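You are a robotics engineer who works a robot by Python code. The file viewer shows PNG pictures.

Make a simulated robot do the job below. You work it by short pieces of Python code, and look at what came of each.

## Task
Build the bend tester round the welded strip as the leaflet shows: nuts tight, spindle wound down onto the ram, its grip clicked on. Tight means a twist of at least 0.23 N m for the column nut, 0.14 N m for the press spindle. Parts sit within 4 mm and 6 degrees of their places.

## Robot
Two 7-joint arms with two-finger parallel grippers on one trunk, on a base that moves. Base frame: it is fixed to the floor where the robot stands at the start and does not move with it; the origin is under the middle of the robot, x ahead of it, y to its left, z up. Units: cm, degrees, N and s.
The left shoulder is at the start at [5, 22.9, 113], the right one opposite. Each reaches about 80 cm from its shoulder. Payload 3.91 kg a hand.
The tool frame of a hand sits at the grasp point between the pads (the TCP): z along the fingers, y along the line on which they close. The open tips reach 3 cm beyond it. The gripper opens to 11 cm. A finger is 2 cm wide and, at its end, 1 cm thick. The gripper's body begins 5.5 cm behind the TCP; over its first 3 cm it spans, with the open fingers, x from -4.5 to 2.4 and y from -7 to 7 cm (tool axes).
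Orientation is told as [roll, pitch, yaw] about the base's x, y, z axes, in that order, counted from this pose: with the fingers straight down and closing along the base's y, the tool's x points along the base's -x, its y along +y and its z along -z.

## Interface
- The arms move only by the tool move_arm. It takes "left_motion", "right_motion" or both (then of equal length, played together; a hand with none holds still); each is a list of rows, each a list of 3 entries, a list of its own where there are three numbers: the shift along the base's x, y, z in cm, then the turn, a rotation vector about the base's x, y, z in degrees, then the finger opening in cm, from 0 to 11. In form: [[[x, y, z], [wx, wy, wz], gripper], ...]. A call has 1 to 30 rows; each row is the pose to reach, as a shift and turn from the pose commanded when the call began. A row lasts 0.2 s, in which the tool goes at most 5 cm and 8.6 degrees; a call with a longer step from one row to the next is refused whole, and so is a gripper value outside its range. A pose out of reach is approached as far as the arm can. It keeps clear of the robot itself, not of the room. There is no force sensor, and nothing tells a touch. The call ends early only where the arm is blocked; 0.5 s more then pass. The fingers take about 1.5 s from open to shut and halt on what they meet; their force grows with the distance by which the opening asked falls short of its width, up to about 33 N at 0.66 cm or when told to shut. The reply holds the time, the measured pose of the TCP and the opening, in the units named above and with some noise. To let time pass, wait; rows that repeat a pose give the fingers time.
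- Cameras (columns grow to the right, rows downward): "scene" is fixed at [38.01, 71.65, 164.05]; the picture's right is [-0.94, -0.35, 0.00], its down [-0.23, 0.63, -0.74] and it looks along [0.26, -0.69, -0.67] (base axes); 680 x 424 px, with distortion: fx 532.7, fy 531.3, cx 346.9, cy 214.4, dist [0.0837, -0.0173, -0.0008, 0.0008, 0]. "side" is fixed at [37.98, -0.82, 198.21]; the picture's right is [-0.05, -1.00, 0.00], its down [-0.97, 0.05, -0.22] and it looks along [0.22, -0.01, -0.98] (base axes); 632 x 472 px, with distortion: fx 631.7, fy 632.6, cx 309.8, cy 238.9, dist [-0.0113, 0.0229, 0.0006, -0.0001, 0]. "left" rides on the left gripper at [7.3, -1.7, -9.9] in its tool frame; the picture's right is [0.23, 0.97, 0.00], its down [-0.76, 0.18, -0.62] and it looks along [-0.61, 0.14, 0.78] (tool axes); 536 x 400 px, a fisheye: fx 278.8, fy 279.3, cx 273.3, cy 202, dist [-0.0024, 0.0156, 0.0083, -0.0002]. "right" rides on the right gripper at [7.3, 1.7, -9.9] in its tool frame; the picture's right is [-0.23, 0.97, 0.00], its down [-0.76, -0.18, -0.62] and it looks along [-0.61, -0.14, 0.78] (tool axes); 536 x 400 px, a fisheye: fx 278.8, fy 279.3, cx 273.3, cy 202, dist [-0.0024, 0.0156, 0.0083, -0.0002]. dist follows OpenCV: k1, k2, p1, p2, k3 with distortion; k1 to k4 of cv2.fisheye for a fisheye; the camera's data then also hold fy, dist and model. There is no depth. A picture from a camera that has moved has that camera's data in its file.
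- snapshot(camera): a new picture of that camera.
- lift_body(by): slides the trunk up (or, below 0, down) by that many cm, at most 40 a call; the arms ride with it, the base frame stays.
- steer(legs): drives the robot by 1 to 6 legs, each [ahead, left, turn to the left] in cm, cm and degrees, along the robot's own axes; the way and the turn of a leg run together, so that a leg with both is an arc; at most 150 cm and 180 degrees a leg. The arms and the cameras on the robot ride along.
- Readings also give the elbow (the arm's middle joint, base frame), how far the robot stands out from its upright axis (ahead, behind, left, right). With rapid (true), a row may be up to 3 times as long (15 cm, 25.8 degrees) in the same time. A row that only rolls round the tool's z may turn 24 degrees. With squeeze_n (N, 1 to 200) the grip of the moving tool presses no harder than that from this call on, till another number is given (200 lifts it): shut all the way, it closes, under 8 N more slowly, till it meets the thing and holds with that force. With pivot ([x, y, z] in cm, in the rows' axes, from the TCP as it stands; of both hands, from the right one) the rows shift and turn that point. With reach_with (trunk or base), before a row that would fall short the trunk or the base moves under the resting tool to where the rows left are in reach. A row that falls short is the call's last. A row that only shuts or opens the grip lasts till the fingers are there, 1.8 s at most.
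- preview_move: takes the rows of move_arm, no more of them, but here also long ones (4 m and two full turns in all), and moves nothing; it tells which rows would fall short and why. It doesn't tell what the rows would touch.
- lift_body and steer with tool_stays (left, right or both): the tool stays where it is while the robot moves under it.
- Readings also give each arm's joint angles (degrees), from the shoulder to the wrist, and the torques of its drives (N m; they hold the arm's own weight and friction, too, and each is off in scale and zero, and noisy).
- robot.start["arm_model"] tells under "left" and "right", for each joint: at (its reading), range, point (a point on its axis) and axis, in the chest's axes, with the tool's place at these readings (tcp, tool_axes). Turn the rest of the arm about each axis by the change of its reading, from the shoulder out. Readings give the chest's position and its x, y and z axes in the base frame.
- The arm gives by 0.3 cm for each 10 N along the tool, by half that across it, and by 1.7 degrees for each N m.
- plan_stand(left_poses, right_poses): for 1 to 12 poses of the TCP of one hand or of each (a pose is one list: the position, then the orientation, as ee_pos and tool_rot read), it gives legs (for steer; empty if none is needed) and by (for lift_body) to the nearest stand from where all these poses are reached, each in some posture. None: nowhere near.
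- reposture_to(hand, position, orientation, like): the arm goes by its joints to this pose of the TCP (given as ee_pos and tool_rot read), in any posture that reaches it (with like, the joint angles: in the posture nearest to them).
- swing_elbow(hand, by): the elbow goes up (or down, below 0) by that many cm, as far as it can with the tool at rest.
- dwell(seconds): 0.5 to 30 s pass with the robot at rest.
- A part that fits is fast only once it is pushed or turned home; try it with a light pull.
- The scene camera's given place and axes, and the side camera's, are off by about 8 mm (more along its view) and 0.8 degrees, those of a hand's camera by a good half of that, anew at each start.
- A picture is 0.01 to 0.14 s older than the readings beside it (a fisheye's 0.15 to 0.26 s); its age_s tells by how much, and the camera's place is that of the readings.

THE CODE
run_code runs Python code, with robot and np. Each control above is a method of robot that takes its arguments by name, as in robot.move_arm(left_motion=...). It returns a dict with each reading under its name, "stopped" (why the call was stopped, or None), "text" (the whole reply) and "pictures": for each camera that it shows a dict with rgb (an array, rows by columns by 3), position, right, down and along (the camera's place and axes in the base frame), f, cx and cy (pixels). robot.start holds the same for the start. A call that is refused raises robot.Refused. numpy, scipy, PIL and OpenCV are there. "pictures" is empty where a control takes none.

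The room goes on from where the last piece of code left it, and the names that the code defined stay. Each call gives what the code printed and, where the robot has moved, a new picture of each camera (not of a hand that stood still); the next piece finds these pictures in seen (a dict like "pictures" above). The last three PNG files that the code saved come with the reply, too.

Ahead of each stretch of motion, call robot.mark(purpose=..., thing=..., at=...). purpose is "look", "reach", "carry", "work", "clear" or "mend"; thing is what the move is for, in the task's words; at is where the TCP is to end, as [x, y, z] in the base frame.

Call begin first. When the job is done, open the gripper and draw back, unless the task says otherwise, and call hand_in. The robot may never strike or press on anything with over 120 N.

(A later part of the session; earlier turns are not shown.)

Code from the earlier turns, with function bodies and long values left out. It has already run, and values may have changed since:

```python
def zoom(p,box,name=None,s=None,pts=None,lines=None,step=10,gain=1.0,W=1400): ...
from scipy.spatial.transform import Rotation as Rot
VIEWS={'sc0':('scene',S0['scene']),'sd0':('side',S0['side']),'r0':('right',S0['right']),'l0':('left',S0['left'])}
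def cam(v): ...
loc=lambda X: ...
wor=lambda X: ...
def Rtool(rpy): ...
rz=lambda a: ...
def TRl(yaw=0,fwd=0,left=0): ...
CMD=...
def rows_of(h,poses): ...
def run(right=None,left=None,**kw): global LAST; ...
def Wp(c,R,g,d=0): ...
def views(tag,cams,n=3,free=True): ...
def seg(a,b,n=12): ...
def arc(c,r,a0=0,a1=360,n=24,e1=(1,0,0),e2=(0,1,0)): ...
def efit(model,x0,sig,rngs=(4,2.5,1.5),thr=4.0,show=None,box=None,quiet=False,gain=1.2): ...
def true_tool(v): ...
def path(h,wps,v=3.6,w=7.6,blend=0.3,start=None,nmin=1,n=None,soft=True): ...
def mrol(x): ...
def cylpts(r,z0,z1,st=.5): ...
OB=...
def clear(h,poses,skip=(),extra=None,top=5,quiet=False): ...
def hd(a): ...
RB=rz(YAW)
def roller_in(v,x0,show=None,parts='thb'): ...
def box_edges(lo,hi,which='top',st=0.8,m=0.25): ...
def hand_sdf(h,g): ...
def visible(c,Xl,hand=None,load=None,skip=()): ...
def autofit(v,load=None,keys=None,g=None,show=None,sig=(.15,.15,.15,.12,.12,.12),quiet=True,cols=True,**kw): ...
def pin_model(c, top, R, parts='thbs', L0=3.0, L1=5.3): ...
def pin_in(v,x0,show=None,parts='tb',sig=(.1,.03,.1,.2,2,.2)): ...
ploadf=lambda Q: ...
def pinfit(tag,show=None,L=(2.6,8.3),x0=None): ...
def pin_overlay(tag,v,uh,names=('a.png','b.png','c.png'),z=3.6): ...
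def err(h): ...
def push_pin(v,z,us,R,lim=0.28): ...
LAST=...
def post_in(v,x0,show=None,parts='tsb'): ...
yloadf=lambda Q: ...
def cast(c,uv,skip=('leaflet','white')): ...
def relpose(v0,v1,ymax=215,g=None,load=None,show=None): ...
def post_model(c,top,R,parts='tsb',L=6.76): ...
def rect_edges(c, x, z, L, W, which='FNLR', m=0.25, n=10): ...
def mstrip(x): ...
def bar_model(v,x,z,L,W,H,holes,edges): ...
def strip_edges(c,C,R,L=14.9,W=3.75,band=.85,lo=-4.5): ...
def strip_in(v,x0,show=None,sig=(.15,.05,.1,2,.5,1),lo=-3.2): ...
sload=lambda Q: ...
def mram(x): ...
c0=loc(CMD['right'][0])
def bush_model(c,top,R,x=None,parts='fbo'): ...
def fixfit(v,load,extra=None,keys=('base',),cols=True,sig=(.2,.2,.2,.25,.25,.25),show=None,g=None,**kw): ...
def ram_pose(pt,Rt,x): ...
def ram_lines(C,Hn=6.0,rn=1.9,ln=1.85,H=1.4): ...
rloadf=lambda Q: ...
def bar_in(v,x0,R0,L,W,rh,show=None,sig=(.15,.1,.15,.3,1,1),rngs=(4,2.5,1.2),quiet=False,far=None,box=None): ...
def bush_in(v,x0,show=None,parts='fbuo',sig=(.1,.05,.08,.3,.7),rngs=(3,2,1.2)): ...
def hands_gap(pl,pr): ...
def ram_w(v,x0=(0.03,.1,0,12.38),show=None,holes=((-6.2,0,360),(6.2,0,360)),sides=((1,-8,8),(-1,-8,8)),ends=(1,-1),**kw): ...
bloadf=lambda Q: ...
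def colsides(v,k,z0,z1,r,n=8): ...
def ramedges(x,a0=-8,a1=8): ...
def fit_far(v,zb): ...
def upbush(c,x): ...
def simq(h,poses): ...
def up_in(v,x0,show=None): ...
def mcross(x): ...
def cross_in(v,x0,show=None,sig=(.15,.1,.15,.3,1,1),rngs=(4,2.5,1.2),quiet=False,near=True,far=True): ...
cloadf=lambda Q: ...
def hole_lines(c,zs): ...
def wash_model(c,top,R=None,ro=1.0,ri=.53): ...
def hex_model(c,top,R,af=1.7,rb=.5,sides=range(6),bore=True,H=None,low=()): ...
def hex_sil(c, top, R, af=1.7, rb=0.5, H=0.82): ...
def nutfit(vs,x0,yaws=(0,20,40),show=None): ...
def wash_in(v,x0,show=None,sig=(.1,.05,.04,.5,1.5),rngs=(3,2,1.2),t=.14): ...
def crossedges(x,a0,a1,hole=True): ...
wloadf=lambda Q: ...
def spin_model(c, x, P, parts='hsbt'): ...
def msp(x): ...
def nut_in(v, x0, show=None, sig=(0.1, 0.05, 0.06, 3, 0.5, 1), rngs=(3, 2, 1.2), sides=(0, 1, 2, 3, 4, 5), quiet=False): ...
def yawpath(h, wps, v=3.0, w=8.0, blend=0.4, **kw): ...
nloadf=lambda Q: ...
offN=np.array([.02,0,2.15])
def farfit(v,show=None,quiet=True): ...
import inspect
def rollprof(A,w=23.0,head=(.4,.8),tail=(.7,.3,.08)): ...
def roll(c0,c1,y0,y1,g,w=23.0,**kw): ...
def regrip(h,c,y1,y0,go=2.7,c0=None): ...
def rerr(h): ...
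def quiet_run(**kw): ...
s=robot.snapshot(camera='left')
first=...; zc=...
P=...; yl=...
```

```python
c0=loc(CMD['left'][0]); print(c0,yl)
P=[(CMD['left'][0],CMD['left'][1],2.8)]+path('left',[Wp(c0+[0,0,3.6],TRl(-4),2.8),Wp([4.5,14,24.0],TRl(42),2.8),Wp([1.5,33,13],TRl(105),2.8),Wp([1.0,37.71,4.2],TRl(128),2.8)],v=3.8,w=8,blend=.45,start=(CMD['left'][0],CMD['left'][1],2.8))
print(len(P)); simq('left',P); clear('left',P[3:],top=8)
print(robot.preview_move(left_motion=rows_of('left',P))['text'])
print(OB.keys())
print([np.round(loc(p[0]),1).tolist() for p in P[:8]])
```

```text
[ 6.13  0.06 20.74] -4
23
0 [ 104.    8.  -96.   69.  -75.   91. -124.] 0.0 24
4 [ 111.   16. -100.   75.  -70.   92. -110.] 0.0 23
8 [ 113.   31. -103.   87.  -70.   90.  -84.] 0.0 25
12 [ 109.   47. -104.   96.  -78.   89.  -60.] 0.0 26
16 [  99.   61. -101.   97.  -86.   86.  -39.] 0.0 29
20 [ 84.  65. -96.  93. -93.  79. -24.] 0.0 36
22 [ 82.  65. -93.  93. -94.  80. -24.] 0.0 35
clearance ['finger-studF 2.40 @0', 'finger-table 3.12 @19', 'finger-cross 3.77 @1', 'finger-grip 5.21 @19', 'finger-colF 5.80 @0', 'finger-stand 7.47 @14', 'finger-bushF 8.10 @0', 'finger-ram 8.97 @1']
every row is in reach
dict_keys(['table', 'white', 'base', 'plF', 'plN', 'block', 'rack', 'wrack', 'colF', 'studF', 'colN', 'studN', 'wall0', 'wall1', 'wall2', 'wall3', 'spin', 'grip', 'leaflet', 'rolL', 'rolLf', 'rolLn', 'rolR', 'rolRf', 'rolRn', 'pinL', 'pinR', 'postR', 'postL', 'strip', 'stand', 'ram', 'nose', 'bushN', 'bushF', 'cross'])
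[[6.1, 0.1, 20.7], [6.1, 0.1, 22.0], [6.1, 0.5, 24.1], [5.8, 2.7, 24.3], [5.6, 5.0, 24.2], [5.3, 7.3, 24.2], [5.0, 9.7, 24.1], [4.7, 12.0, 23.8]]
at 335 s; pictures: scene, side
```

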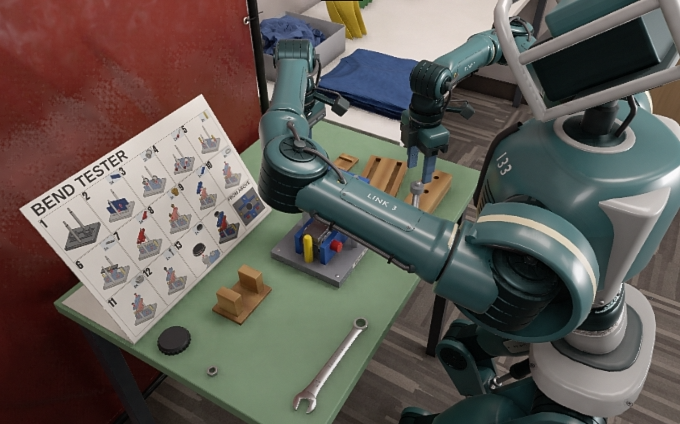

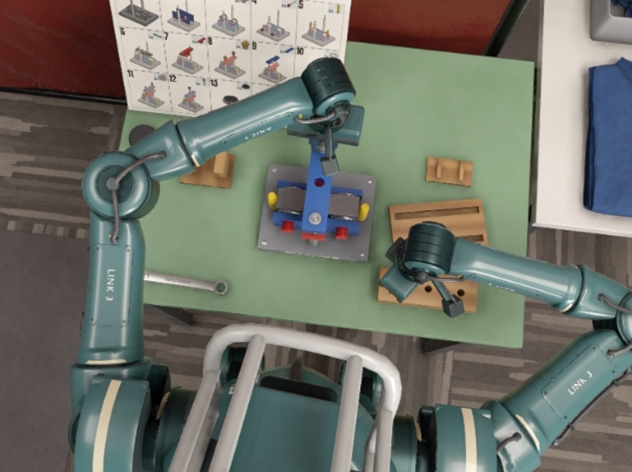

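```python
robot.mark(purpose='reach',thing='column nut',at=[float(a) for a in wor([1.0,37.71,1.17])])
r=run(left=P)
views('116',['left'])
c=cam('l116')
def nm(x): return hex_sil(c,wor(x[:3]),RB@rz(x[3]),1.66,.52)
xn=efit(nm,[1.0,37.71,-1.02,38],[.3,.3,.02,5],rngs=(5,3,1.5),show=['a.png'])
pt,Rt=true_tool('l116'); print(loc(pt),loc(pt)-loc(CMD['left'][0]))
```

```text
left loc [ 1.1  37.66  4.12] err [ 0.1  -0.05 -0.08] rot err [ 0.06 -0.08 -0.04] grip 2.82 q [96.0, 63.6, -112.3, 93.1, -88.3, 72.9, -23.4] tau [9.19, -0.93, 5.81, -0.06, 0.06, -0.17, -0.04] t 340.4
fit [ 1.04  37.77  -1.02  38.255] +- [0.011 0.01  0.02  1.474]
 edges [(4, -0.05), (4, 0.31), (4, -0.25), (4, 0.29), (4, 0.18), (4, -0.17), (12, -0.1)]
zoom None origin 238 114 scale 15
[ 1.09 37.68  4.19] [ 0.09 -0.03 -0.01]
at 340 s; pictures: scene, left, side, a.png
```

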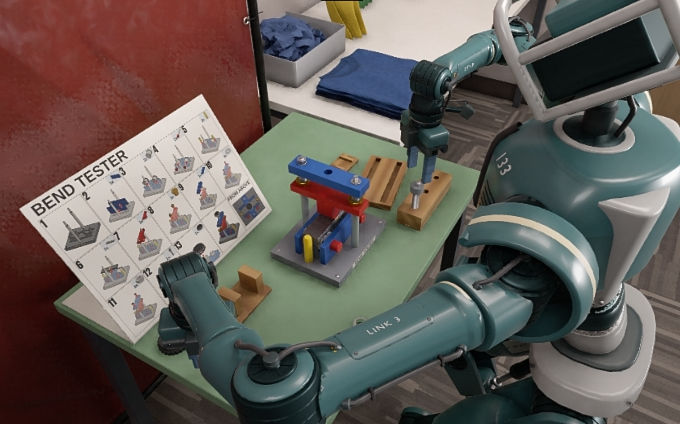

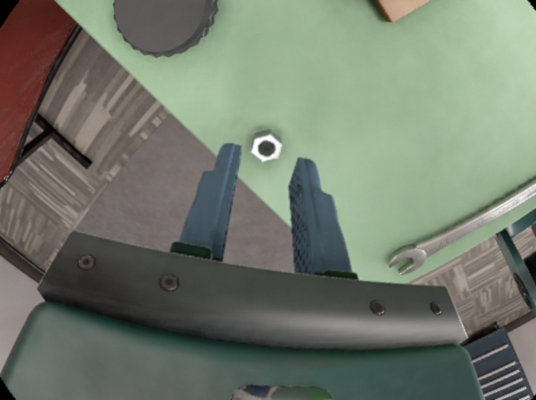

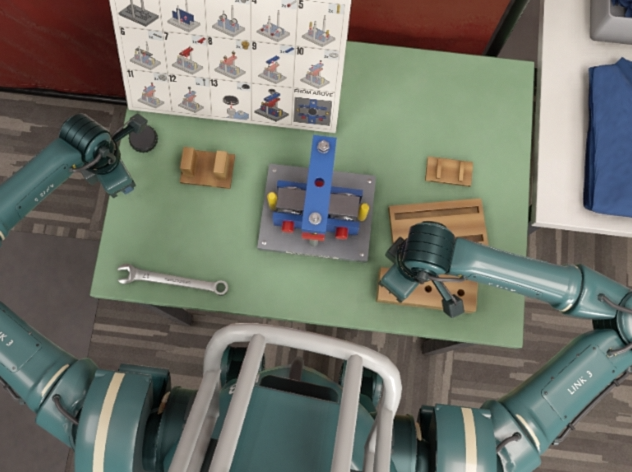

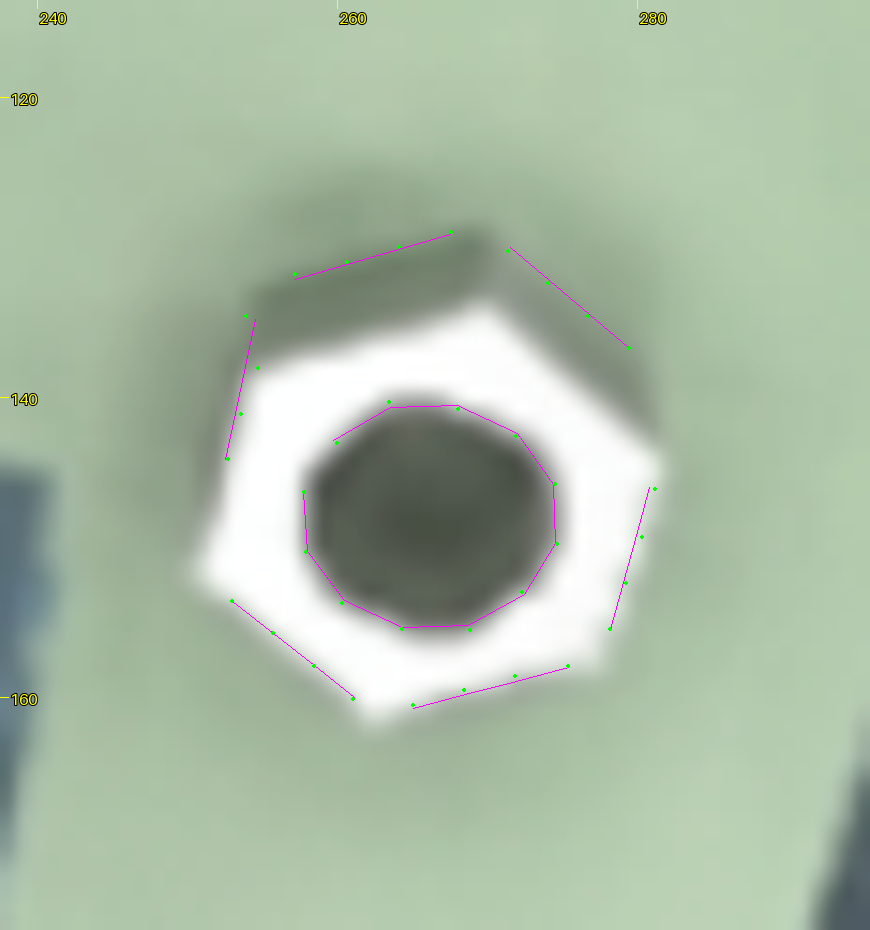

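```python
P=path('left',[Wp([.95,37.80,1.17],TRl(128),2.8)],v=1.2); P+=[(P[-1][0],P[-1][1],0)]
r=run(left=P)
views('117',['left'],free=False)
x=nut_in('l117',list(offN)+[0,0,0],sig=(.15,.05,.03,3,.5,1),show=['a.png'])
Y2=250
P=path('left',[Wp([.95,37.5,6],TRl(132),0),Wp([-2,26,19],TRl(175),0),Wp([-5.7,6,24.3],TRl(236),0),Wp([-6.28,.06,23.6],TRl(Y2),0),Wp([-6.28,.06,22.3],TRl(Y2),0)],v=3.8,w=8,blend=.45)
print(len(P)); simq('left',P); clear('left',P[2:],top=8,extra=cylpts([0,0,2.15],[0,0,2.97],1.0) if False else None)
print(robot.preview_move(left_motion=rows_of('left',P))['text'])
Q=roll([-6.28,.06,21.2],[-6.28,.06,20.7],Y2,Y2-300,0)
print(min(hands_gap(p,CMD['right']) for p in P+Q))
```

```text
left loc [ 1.09 37.58  1.09] err [ 0.14 -0.22 -0.08] rot err [ 0.    0.   -0.14] grip 1.6 q [92.2, 62.4, -112.9, 91.3, -89.5, 69.0, -23.7] tau [9.48, -1.07, 5.47, -0.8, -0.13, -0.18, -0.07] t 342.3
fit [-0.013  0.012  2.146 -1.018  0.16   0.149] +- [0.018 0.007 0.027 1.136 0.507 0.813]
 edges [(4, -0.02), (4, 0.35), (4, -0.2), (4, 0.07), (4, 0.14), (4, -0.04), (12, -0.22)]
zoom None origin 234 136 scale 13
21
0 [  89.   64. -106.   92.  -91.   73.  -23.] 0.0 41
4 [ 94.  63. -94. 103. -88.  89.  13.] 0.0 26
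8 [106.  54. -96. 109. -79.  94.  59.] 0.0 21
12 [114.  39. -99. 109. -71.  90. 103.] 0.0 25
16 [ 121.   19. -104.  102.  -62.   82.  141.] 0.0 31
20 [ 123.   14. -109.  100.  -59.   77.  147.] 0.0 25
clearance ['finger-studN 0.42 @18', 'finger-cross 1.82 @18', 'finger-colN 3.82 @18', 'finger-bushN 6.12 @18', 'finger-table 6.69 @0', 'finger-ram 7.04 @18', 'finger-stand 7.11 @1', 'finger-grip 8.18 @0']
every row is in reach
Traceback (most recent call last):
  File "code191", line 10, in <module>
    print(min(hands_gap(p,CMD['right']) for p in P+Q))
          ~~~^^^^^^^^^^^^^^^^^^^^^^^^^^^^^^^^^^^^^^^^
  File "code191", line 10, in <genexpr>
    print(min(hands_gap(p,CMD['right']) for p in P+Q))
              ~~~~~~~~~^^^^^^^^^^^^^^^^
  File "code125", line 12, in hands_gap
    p,R,g=ps[min(i,len(ps)-1)]; P.append(np.concatenate(list(handpts(h,max(g,0)).values()))[::7]@R.T+p)
                                         ~~~~~~~~~~~~~~~~~~~~~~~~~~~~~~~~~~~~~~~~~~~~~~~~~~~~~~~^~~~
ValueError: matmul: Input operand 1 does not have enough dimensions (has 0, gufunc core with signature (n?,k),(k,m?)->(n?,m?) requires 1)
at 342 s; pictures: scene, left, side, a.png
```

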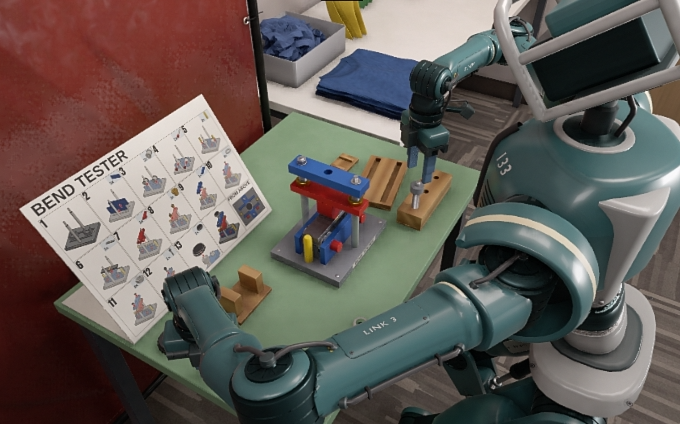

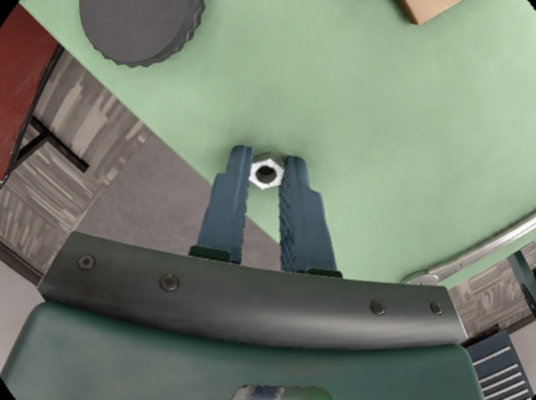

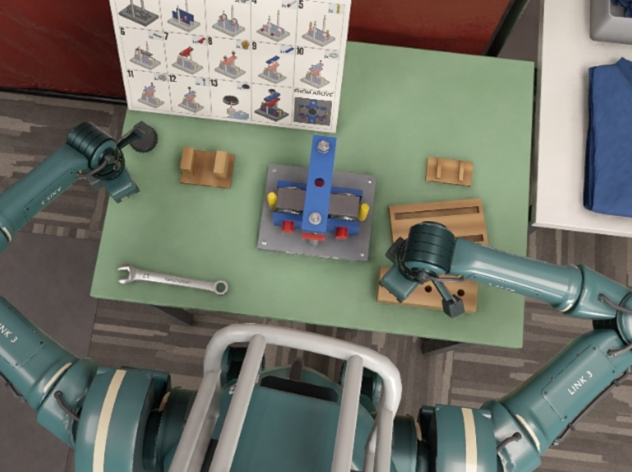

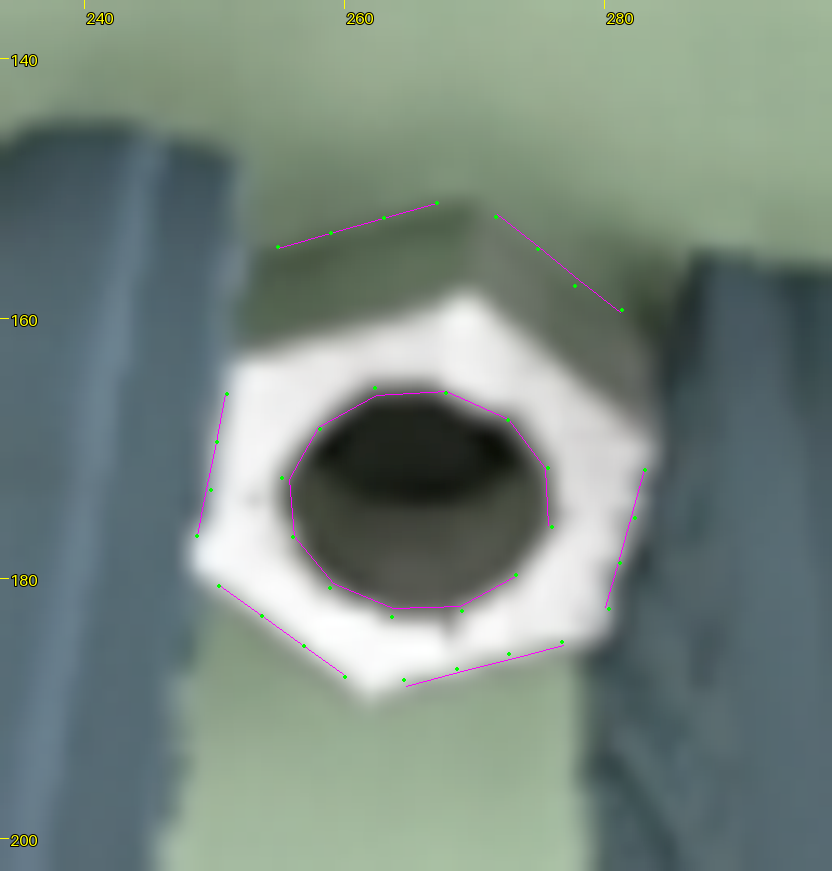

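```python
print(hands_gap(P+Q,[CMD['right']]))
simq('left',P+Q)
zoom(seen['scene'],(360,20,520,230),'a.png',step=20)
zoom(seen['side'],(280,180,520,340),'b.png',step=20)
```

```text
hands gap [45.3 44.6 42.6 40.4 38.4 36.5 34.4 31.8 29.3 26.9 24.5 22.3 20.2 18.  15.4 12.8  9.9  8.   7.6  7.6  7.6  7.6  7.5  6.8  6.3  6.7  6.3  7.2  4.1  2.   2.4
  4.9  6.3  6.7  6.3  6.3  6.3]
None
0 [  89.   64. -106.   92.  -91.   73.  -23.] 0.0 41
4 [ 94.  63. -94. 103. -88.  89.  13.] 0.0 26
8 [106.  54. -96. 109. -79.  94.  59.] 0.0 21
12 [114.  39. -99. 109. -71.  90. 103.] 0.0 25
16 [ 121.   19. -104.  102.  -62.   82.  141.] 0.0 31
20 [ 123.   14. -109.  100.  -59.   77.  147.] 0.0 25
24 [113.  16. -99. 101. -68.  84.  79.] 0.0 31
28 [110.  17. -95. 101. -71.  87. -10.] 0.0 28
32 [ 109.   17.  -95.  101.  -72.   87. -100.] 0.0 28
36 [ 107.   17.  -93.  101.  -73.   89. -146.] 0.0 26
zoom a.png origin 360 20 scale 5
zoom b.png origin 280 180 scale 5
at 342 s; pictures: a.png, b.png
```

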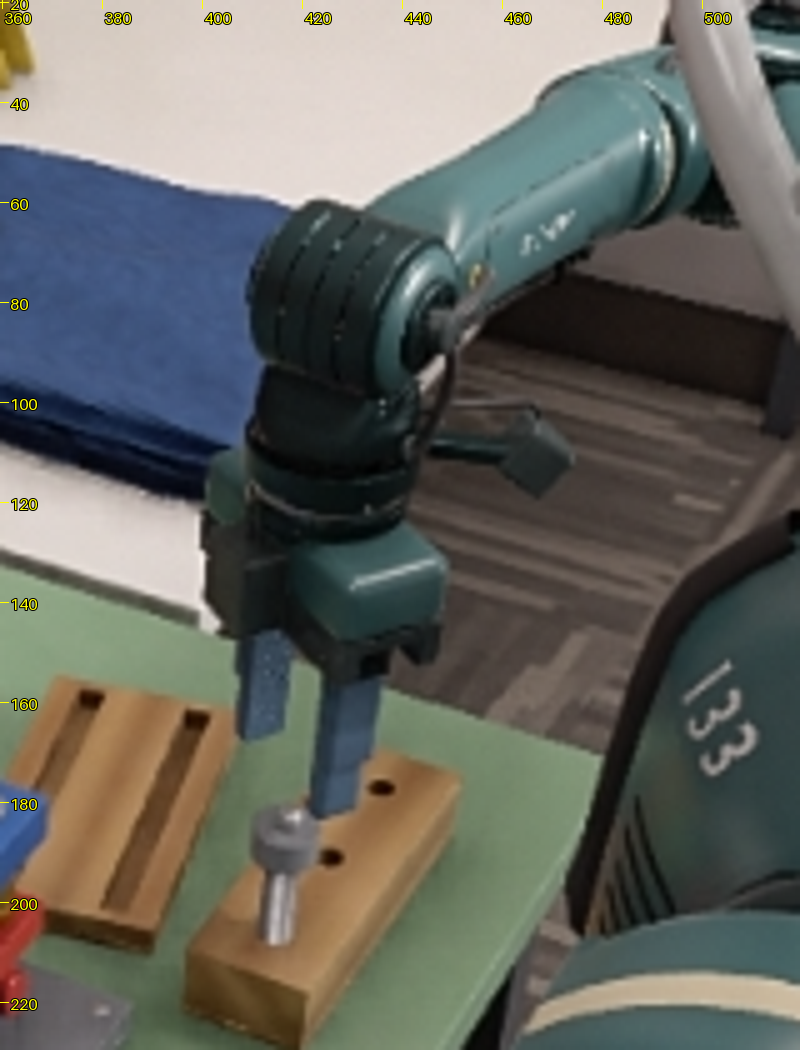

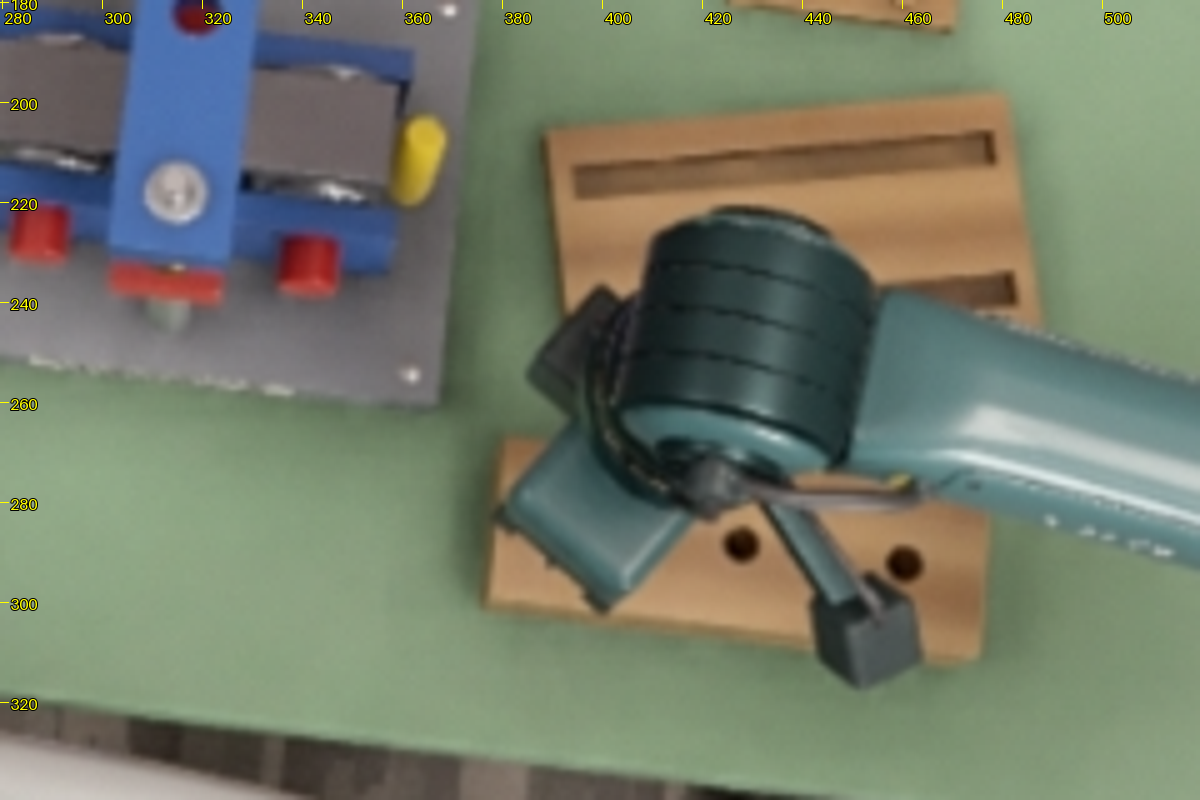

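```python
PP=[P[3],P[8],P[12],P[16],P[-1]]+Q
print(len(PP)); print(robot.preview_move(left_motion=rows_of('left',PP))['text'])
hands_gap(Q,[Wp([-12.7,-15.85,8.5],TRl(55),5)])
```

```text
21
every row is in reach
hands gap [7.8 7.5 6.8 6.3 6.7 6.3 7.2 4.2 2.2 2.5 4.8 6.3 6.7 6.3 6.3 6.3]
at 342 s; pictures: scene, side
```

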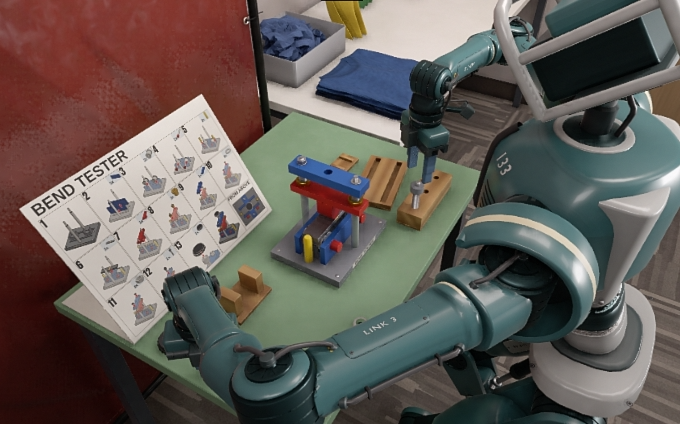

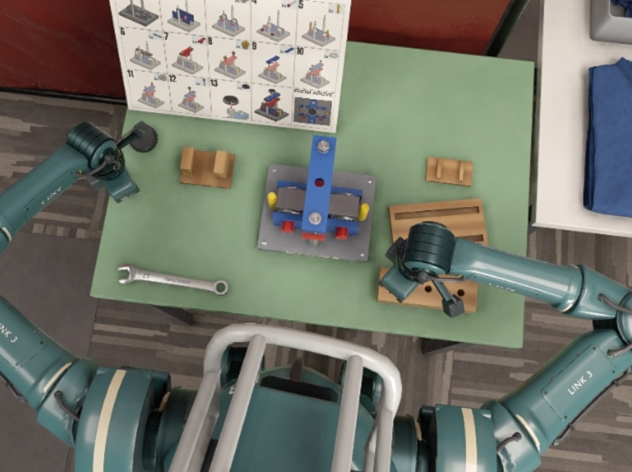

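```python
robot.mark(purpose='carry',thing='column nut',at=[float(a) for a in wor([-6.28,.06,21.25])])
r=run(left=P)
def nearfit(v,show=None,quiet=True,off=None):
    views(v,['left'],free=False)
    pt,Rt=fixfit('l'+v,nloadf,cols=False,extra=[seg([-3,2,17.58],[7,2,17.58],12),seg([-3,-2,17.58],[7,-2,17.58],12),seg([-8,2,17.58],[-7.4,2,17.58],3),arc([0,0,17.58],.85,0,360,16),arc([-6.2,-.01,17.74],1.0,20,120,10)],rngs=(5,3,1.5),show=show,quiet=quiet)
    b=loc(pt+Rt@((offN if off is None else off)+[0,0,.82])); print('nut bottom',b); return b
offN2=np.array([-.01,0,2.15])
b=nearfit('118',show=['a.png'],off=offN2)
x=nut_in('l118',list(offN2)+[0,0,0],sig=(.15,.05,.03,3,.5,1))
zoom(VIEWS['l118'][1],(200,100,340,220),'b.png',step=20)
```

```text
left loc [-6.19  0.05 22.3 ] err [ 0.09 -0.01 -0.  ] rot err [-0.06  0.13  0.06] grip 1.59 q [119.8, 14.9, -104.7, 99.6, -62.2, 79.9, 148.3] tau [10.58, 0.51, 5.19, -2.07, 0.03, -0.13, -0.01] t 346.7
zoom None origin 216 0 scale 4
l118 tool loc [-6.21  0.12 22.4 ] vs cmd [0.07 0.06 0.1 ] rot [-0.54  0.11 -0.15]
nut bottom [-6.22  0.08 19.43]
fit [-0.014 -0.029  2.151  0.469 -0.01  -1.186] +- [0.021 0.01  0.028 1.495 0.489 1.334]
 edges [(4, -0.03), (4, 0.1), (4, 0.21), (2, 1.2), (4, -0.23), (4, 0.24), (12, -0.38)]
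zoom b.png origin 200 100 scale 9
at 347 s; pictures: scene, left, side, a.png, b.png
```

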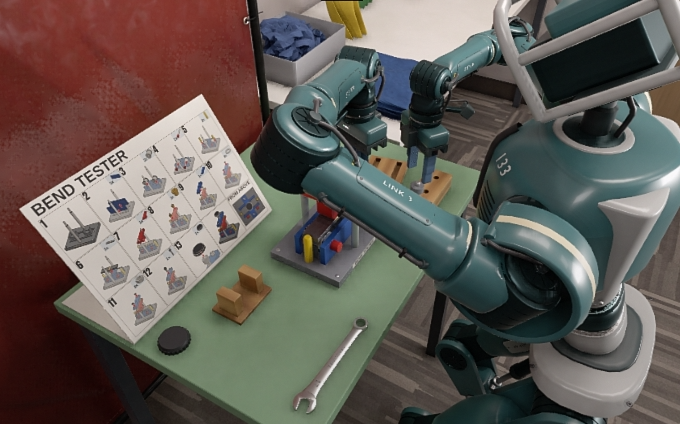

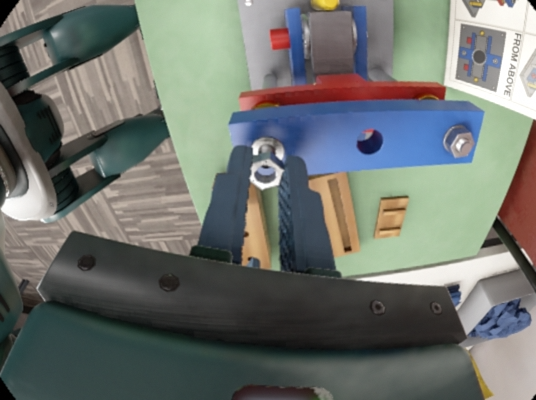

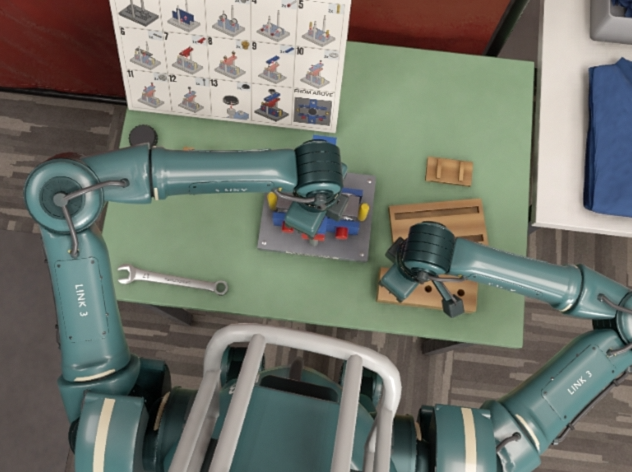

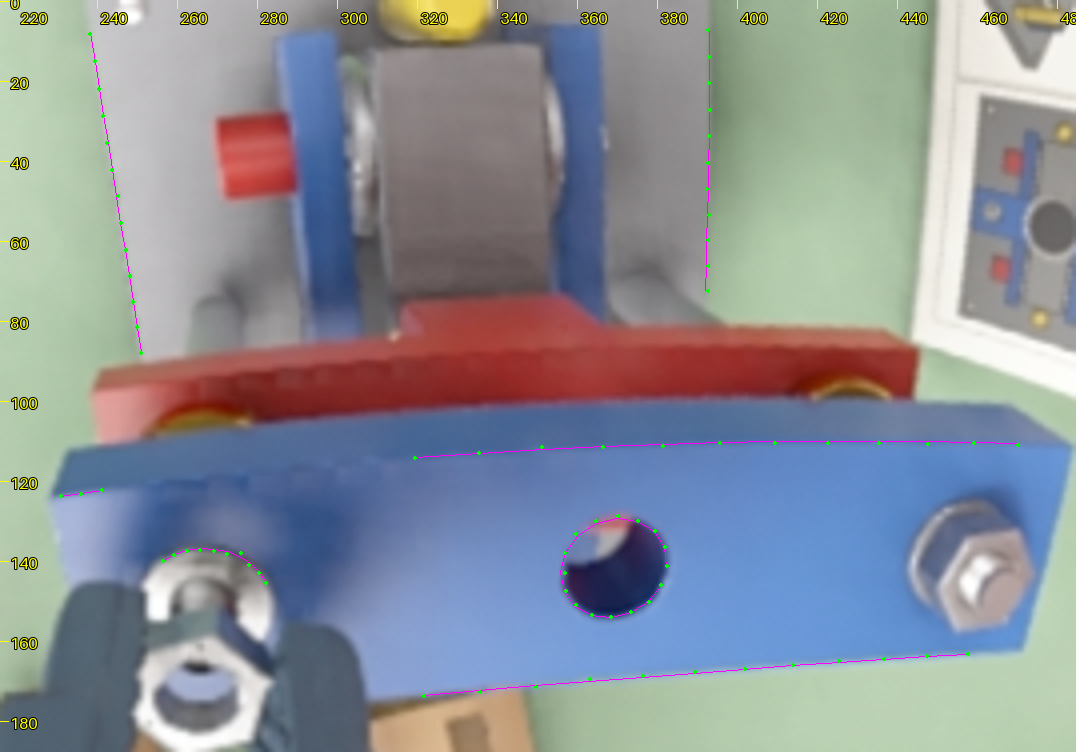

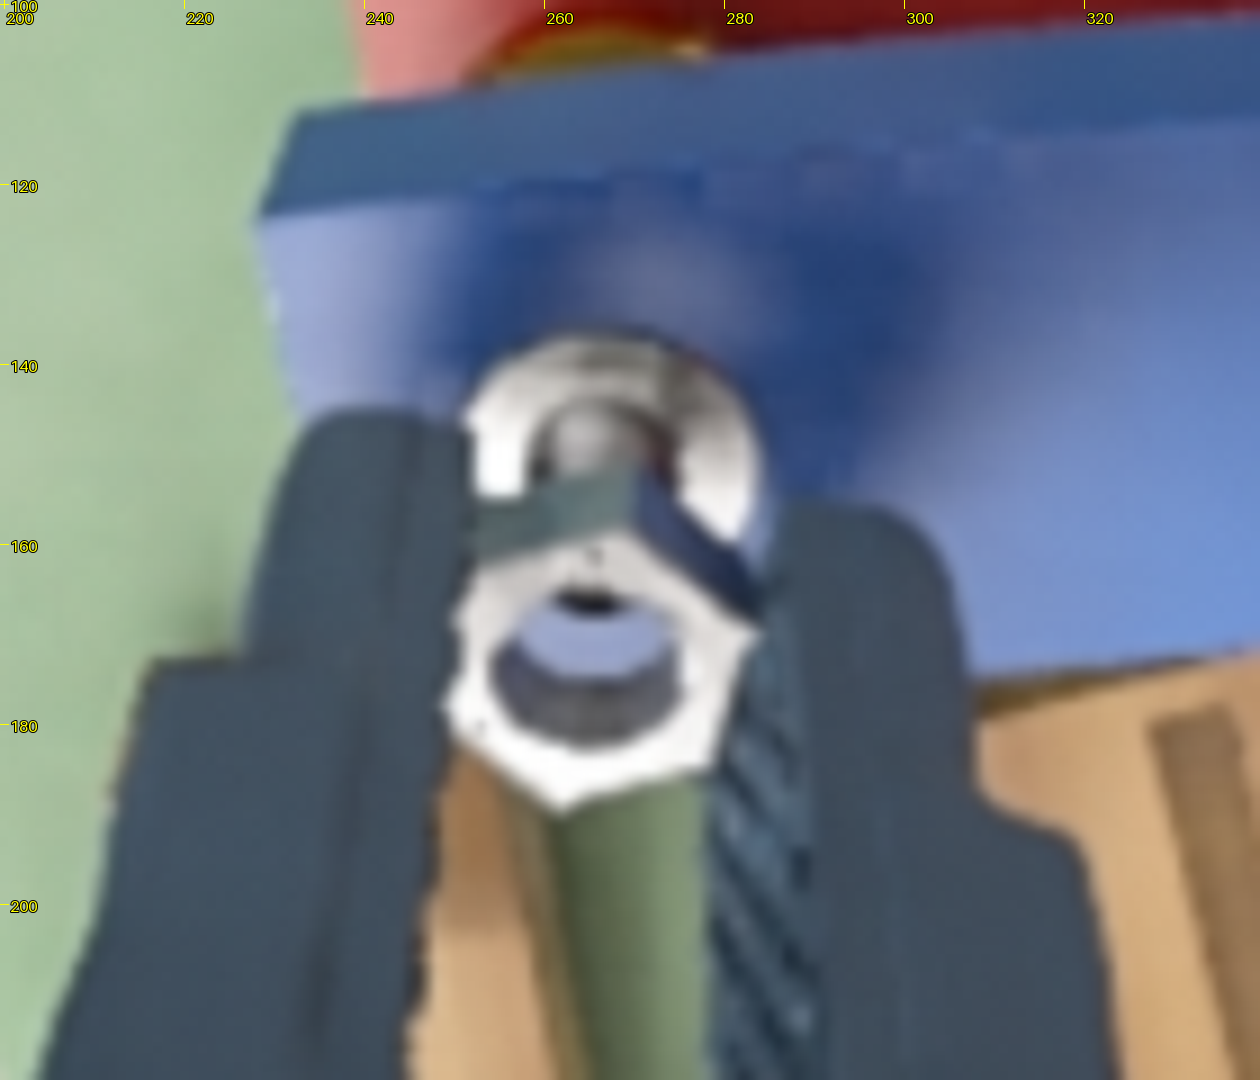

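```python
P=path('left',[Wp([-6.27,.01,22.0],TRl(Y2),0),Wp([-6.27,.01,21.22],TRl(Y2),0)],v=.22)
print(len(P)); r=run(left=P)
print(err('left')); b=nearfit('119',off=offN2); relpose('l118','l119',load=nloadf)
zoom(VIEWS['l119'][1],(200,100,340,220),'a.png',step=20)
```

```text
9
left loc [-6.11  0.02 21.39] err [0.16 0.01 0.17] rot err [-0.03  0.22 -0.04] grip 1.59 q [119.1, 14.8, -105.3, 100.1, -63.1, 79.0, 148.7] tau [9.08, -0.25, 4.55, -1.05, 0.53, -0.35, -0.03] t 348.6
[0.16 0.01 0.17]
l119 tool loc [-6.23  0.13 21.35] vs cmd [0.04 0.12 0.13] rot [-0.7  -0.05 -0.11]
nut bottom [-6.23  0.08 18.38]
rel l118 -> l119 [ 0.003  0.002 -1.052  0.056 -0.035 -0.065] n 1641 rms 2.870247414277884
zoom a.png origin 200 100 scale 9
at 349 s; pictures: scene, left, side, a.png
```

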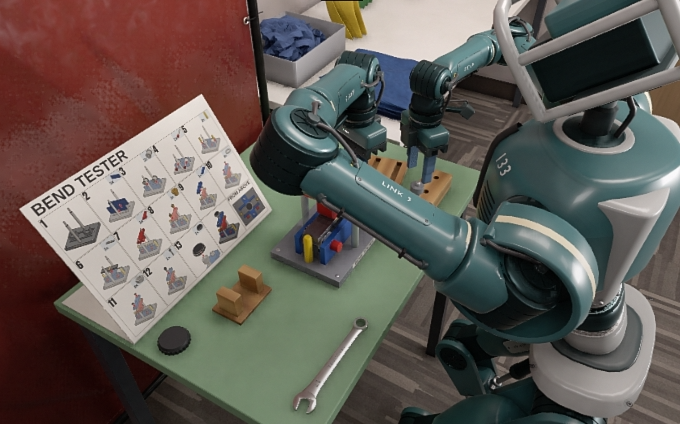

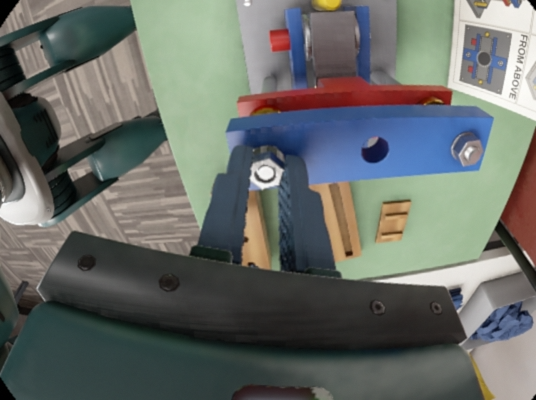

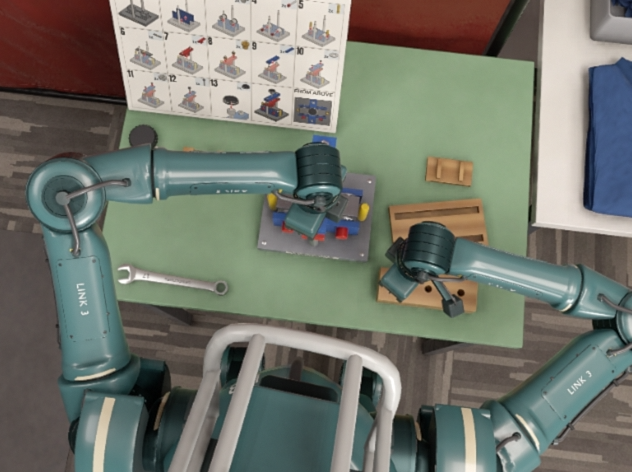

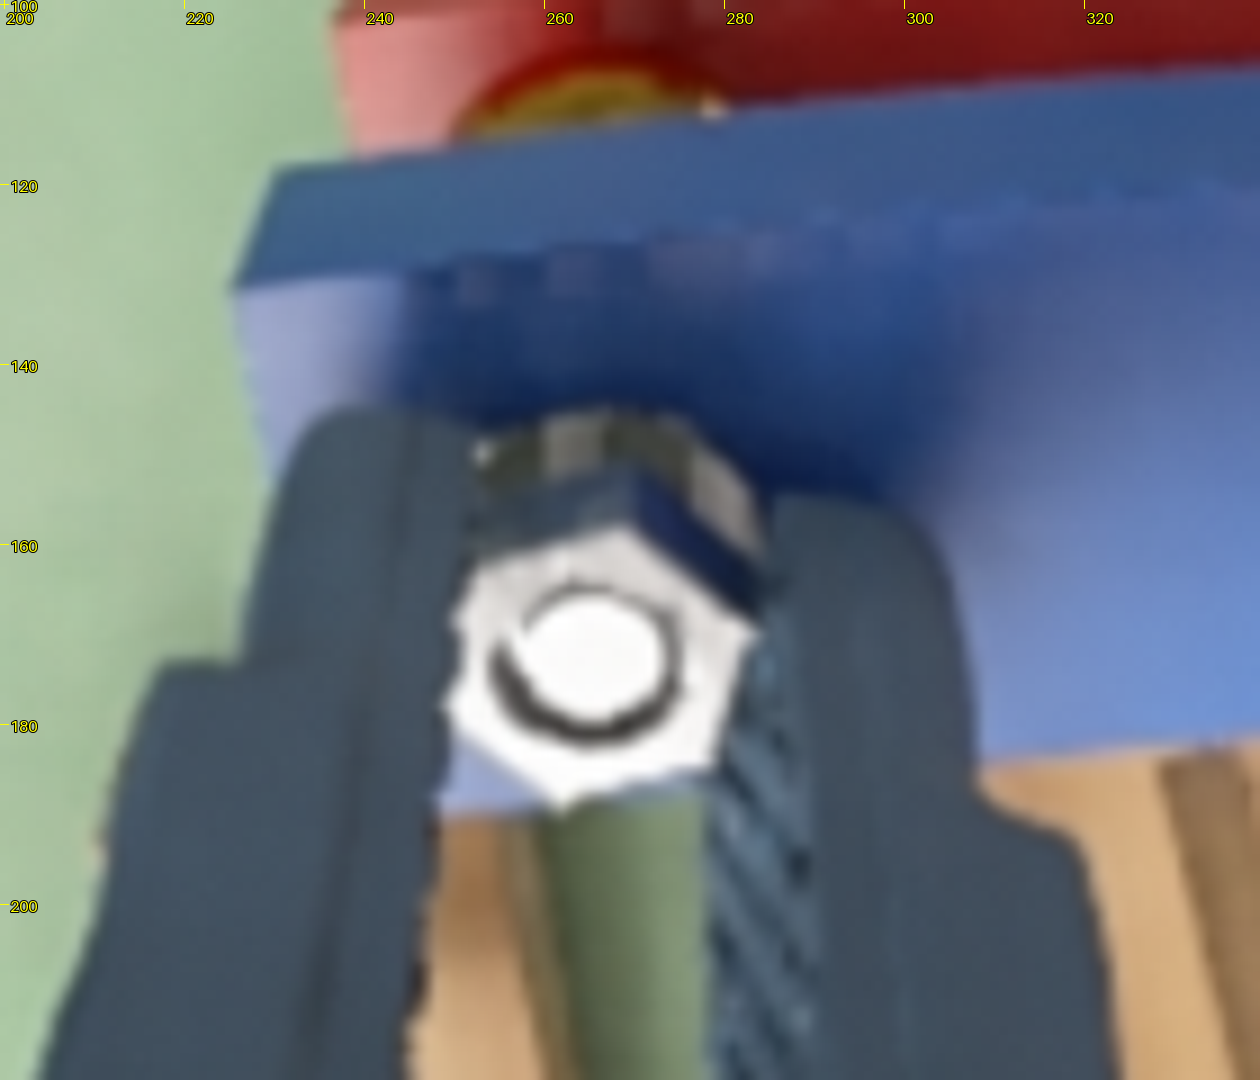

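```python
cu,cv=-6.28,.04
zc=21.38
for k in range(4):
    if k==0: P=roll([-6.27,.01,21.22],[cu,cv,21.1],Y2,Y2-300,0,w=21)
    else: P=[(CMD['left'][0],CMD['left'][1],0)]+roll([cu,cv,zc],[cu,cv,zc-.17],Y2,Y2-300,0,w=23.5,head=(.5,),tail=(.6,.15))
    robot.mark(purpose='work',thing='column nut',at=[float(a) for a in P[-1][0]])
    r=run(left=P); e=err('left'); re=rerr('left')
    print('stroke',k,e,re)
    if r['stopped'] or abs(re)>.9 or abs(r['left_joint torques'][6])>.19 or r['left_grip_width']>1.7 or e[2]>.25: break
    zc-=.146
    r=run(left=regrip('left',[cu,cv,zc+.02],Y2-300,Y2))
    b=nearfit('120_%d'%k)
    x=nut_in('l120_%d'%k,list(offN)+[0,0,0],sig=(.02,.1,.1,5,.5,1))
    if r['stopped'] or abs(x[1])>.2 or abs(x[5])>8: break
zoom(VIEWS['l120_%d'%k][1],(200,100,340,220),'a.png',step=20)
```

```text
left loc [-6.13  0.13 21.16] err [0.15 0.09 0.06] rot err [-0.33  0.24  0.06] grip 1.59 q [97.7, 16.3, -81.5, 100.3, -80.5, 98.7, -144.8] tau [9.51, -0.98, 4.87, -0.24, 0.12, -0.11, -0.1] t 352.6
stroke 0 [0.15 0.09 0.06] 0.055310462280655066
left loc [-6.14  0.07 21.11] err [ 0.14  0.03 -0.15] rot err [0.03 0.09 0.06] grip 2.7 q [119.2, 14.8, -105.9, 100.4, -63.0, 78.3, 148.8] tau [11.24, 0.29, 5.05, -2.3, 0.03, -0.16, 0.0] t 356.4
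l120_0 tool loc [-6.24  0.09 21.16] vs cmd [ 0.04  0.05 -0.1 ] rot [-0.93  0.01 -0.41]
nut bottom [-6.23  0.06 18.19]
fit [ 0.007 -0.04   2.047 -0.26  -0.102  7.739] +- [0.023 0.009 0.04  1.64  0.497 1.369]
 edges [(4, 0.17), (4, -0.04), (4, 0.42), (4, 0.0), (4, -0.26), (4, 0.22), (11, -0.08)]
left loc [-6.13  0.01 21.07] err [ 0.15 -0.03  0.  ] rot err [-0.2   0.09 -0.24] grip 1.62 q [97.6, 16.2, -81.6, 100.4, -80.8, 98.7, -144.9] tau [11.19, -0.53, 6.27, -0.64, 0.06, -0.06, -0.06] t 360.2
stroke 1 [ 0.15 -0.03  0.  ] -0.24451445447294873
left loc [-6.15 -0.01 21.06] err [ 0.13 -0.05 -0.05] rot err [ 0.    0.   -0.04] grip 2.7 q [118.4, 14.8, -105.2, 100.3, -63.7, 78.9, 149.1] tau [10.7, 1.1, 5.2, -2.29, 0.08, -0.07, 0.05] t 364.1
l120_1 tool loc [-6.2   0.09 21.01] vs cmd [ 0.08  0.05 -0.1 ] rot [-1.01  0.02 -0.12]
nut bottom [-6.2   0.05 18.04]
fit [ 0.014 -0.069  2.126 -0.131 -0.107 -0.71 ] +- [0.019 0.008 0.032 1.265 0.499 1.071]
 edges [(4, 0.11), (4, 0.07), (4, 0.19), (4, 0.01), (4, -0.19), (4, 0.47), (12, -0.71)]
left loc [-6.11 -0.04 21.05] err [ 0.17 -0.08  0.13] rot err [-0.14  0.01 -0.24] grip 1.61 q [96.2, 16.1, -81.0, 100.6, -82.1, 99.3, -144.8] tau [10.11, -0.93, 5.24, -0.35, 0.18, -0.05, -0.07] t 367.9
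stroke 2 [ 0.17 -0.08  0.13] -0.24442737408607368
left loc [-6.11 -0.04 21.  ] err [ 0.17 -0.08  0.03] rot err [0.16 0.15 0.16] grip 2.72 q [117.6, 15.0, -104.5, 100.4, -64.5, 79.4, 149.5] tau [11.28, 0.41, 5.43, -2.03, 0.09, -0.16, 0.01] t 371.7
l120_2 tool loc [-6.22  0.08 20.87] vs cmd [ 0.06  0.04 -0.1 ] rot [-0.89 -0.05 -0.61]
nut bottom [-6.21  0.05 17.9 ]
fit [ 0.009 -0.056  2.136 -0.062 -0.067 -1.56 ] +- [0.021 0.009 0.037 1.387 0.488 1.44 ]
 edges [(4, -0.06), (4, -0.03), (4, 0.32), (4, -0.1), (4, -0.07), (4, 0.71), (10, 0.01)]
left loc [-6.17 -0.02 20.77] err [ 0.11 -0.06 -0.01] rot err [-0.28  0.03 -0.34] grip 1.61 q [96.9, 16.2, -81.5, 100.5, -81.4, 98.8, -144.9] tau [10.15, -0.56, 5.25, -0.45, 0.18, -0.05, -0.03] t 375.8
stroke 3 [ 0.11 -0.06 -0.01] -0.3446885982444586
left loc [-6.22 -0.04 20.76] err [ 0.06 -0.08 -0.06] rot err [0.07 0.19 0.26] grip 2.7 q [117.0, 15.0, -104.1, 100.4, -65.1, 79.8, 150.0] tau [11.15, 0.19, 5.07, -1.98, 0.18, -0.02, 0.02] t 379.6
l120_3 tool loc [-6.26  0.07 20.77] vs cmd [ 0.02  0.03 -0.05] rot [-0.55 -0.08 -1.97]
nut bottom [-6.25  0.06 17.8 ]
fit [ 0.014 -0.029  2.158 -2.42  -0.17  -4.203] +- [0.019 0.008 0.032 1.47  0.522 1.431]
 edges [(4, 0.04), (4, -0.03), (4, 0.12), (3, -0.43), (4, -0.09), (4, 0.77), (10, 0.01)]
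zoom a.png origin 200 100 scale 9
at 380 s; pictures: scene, left, side, a.png
```

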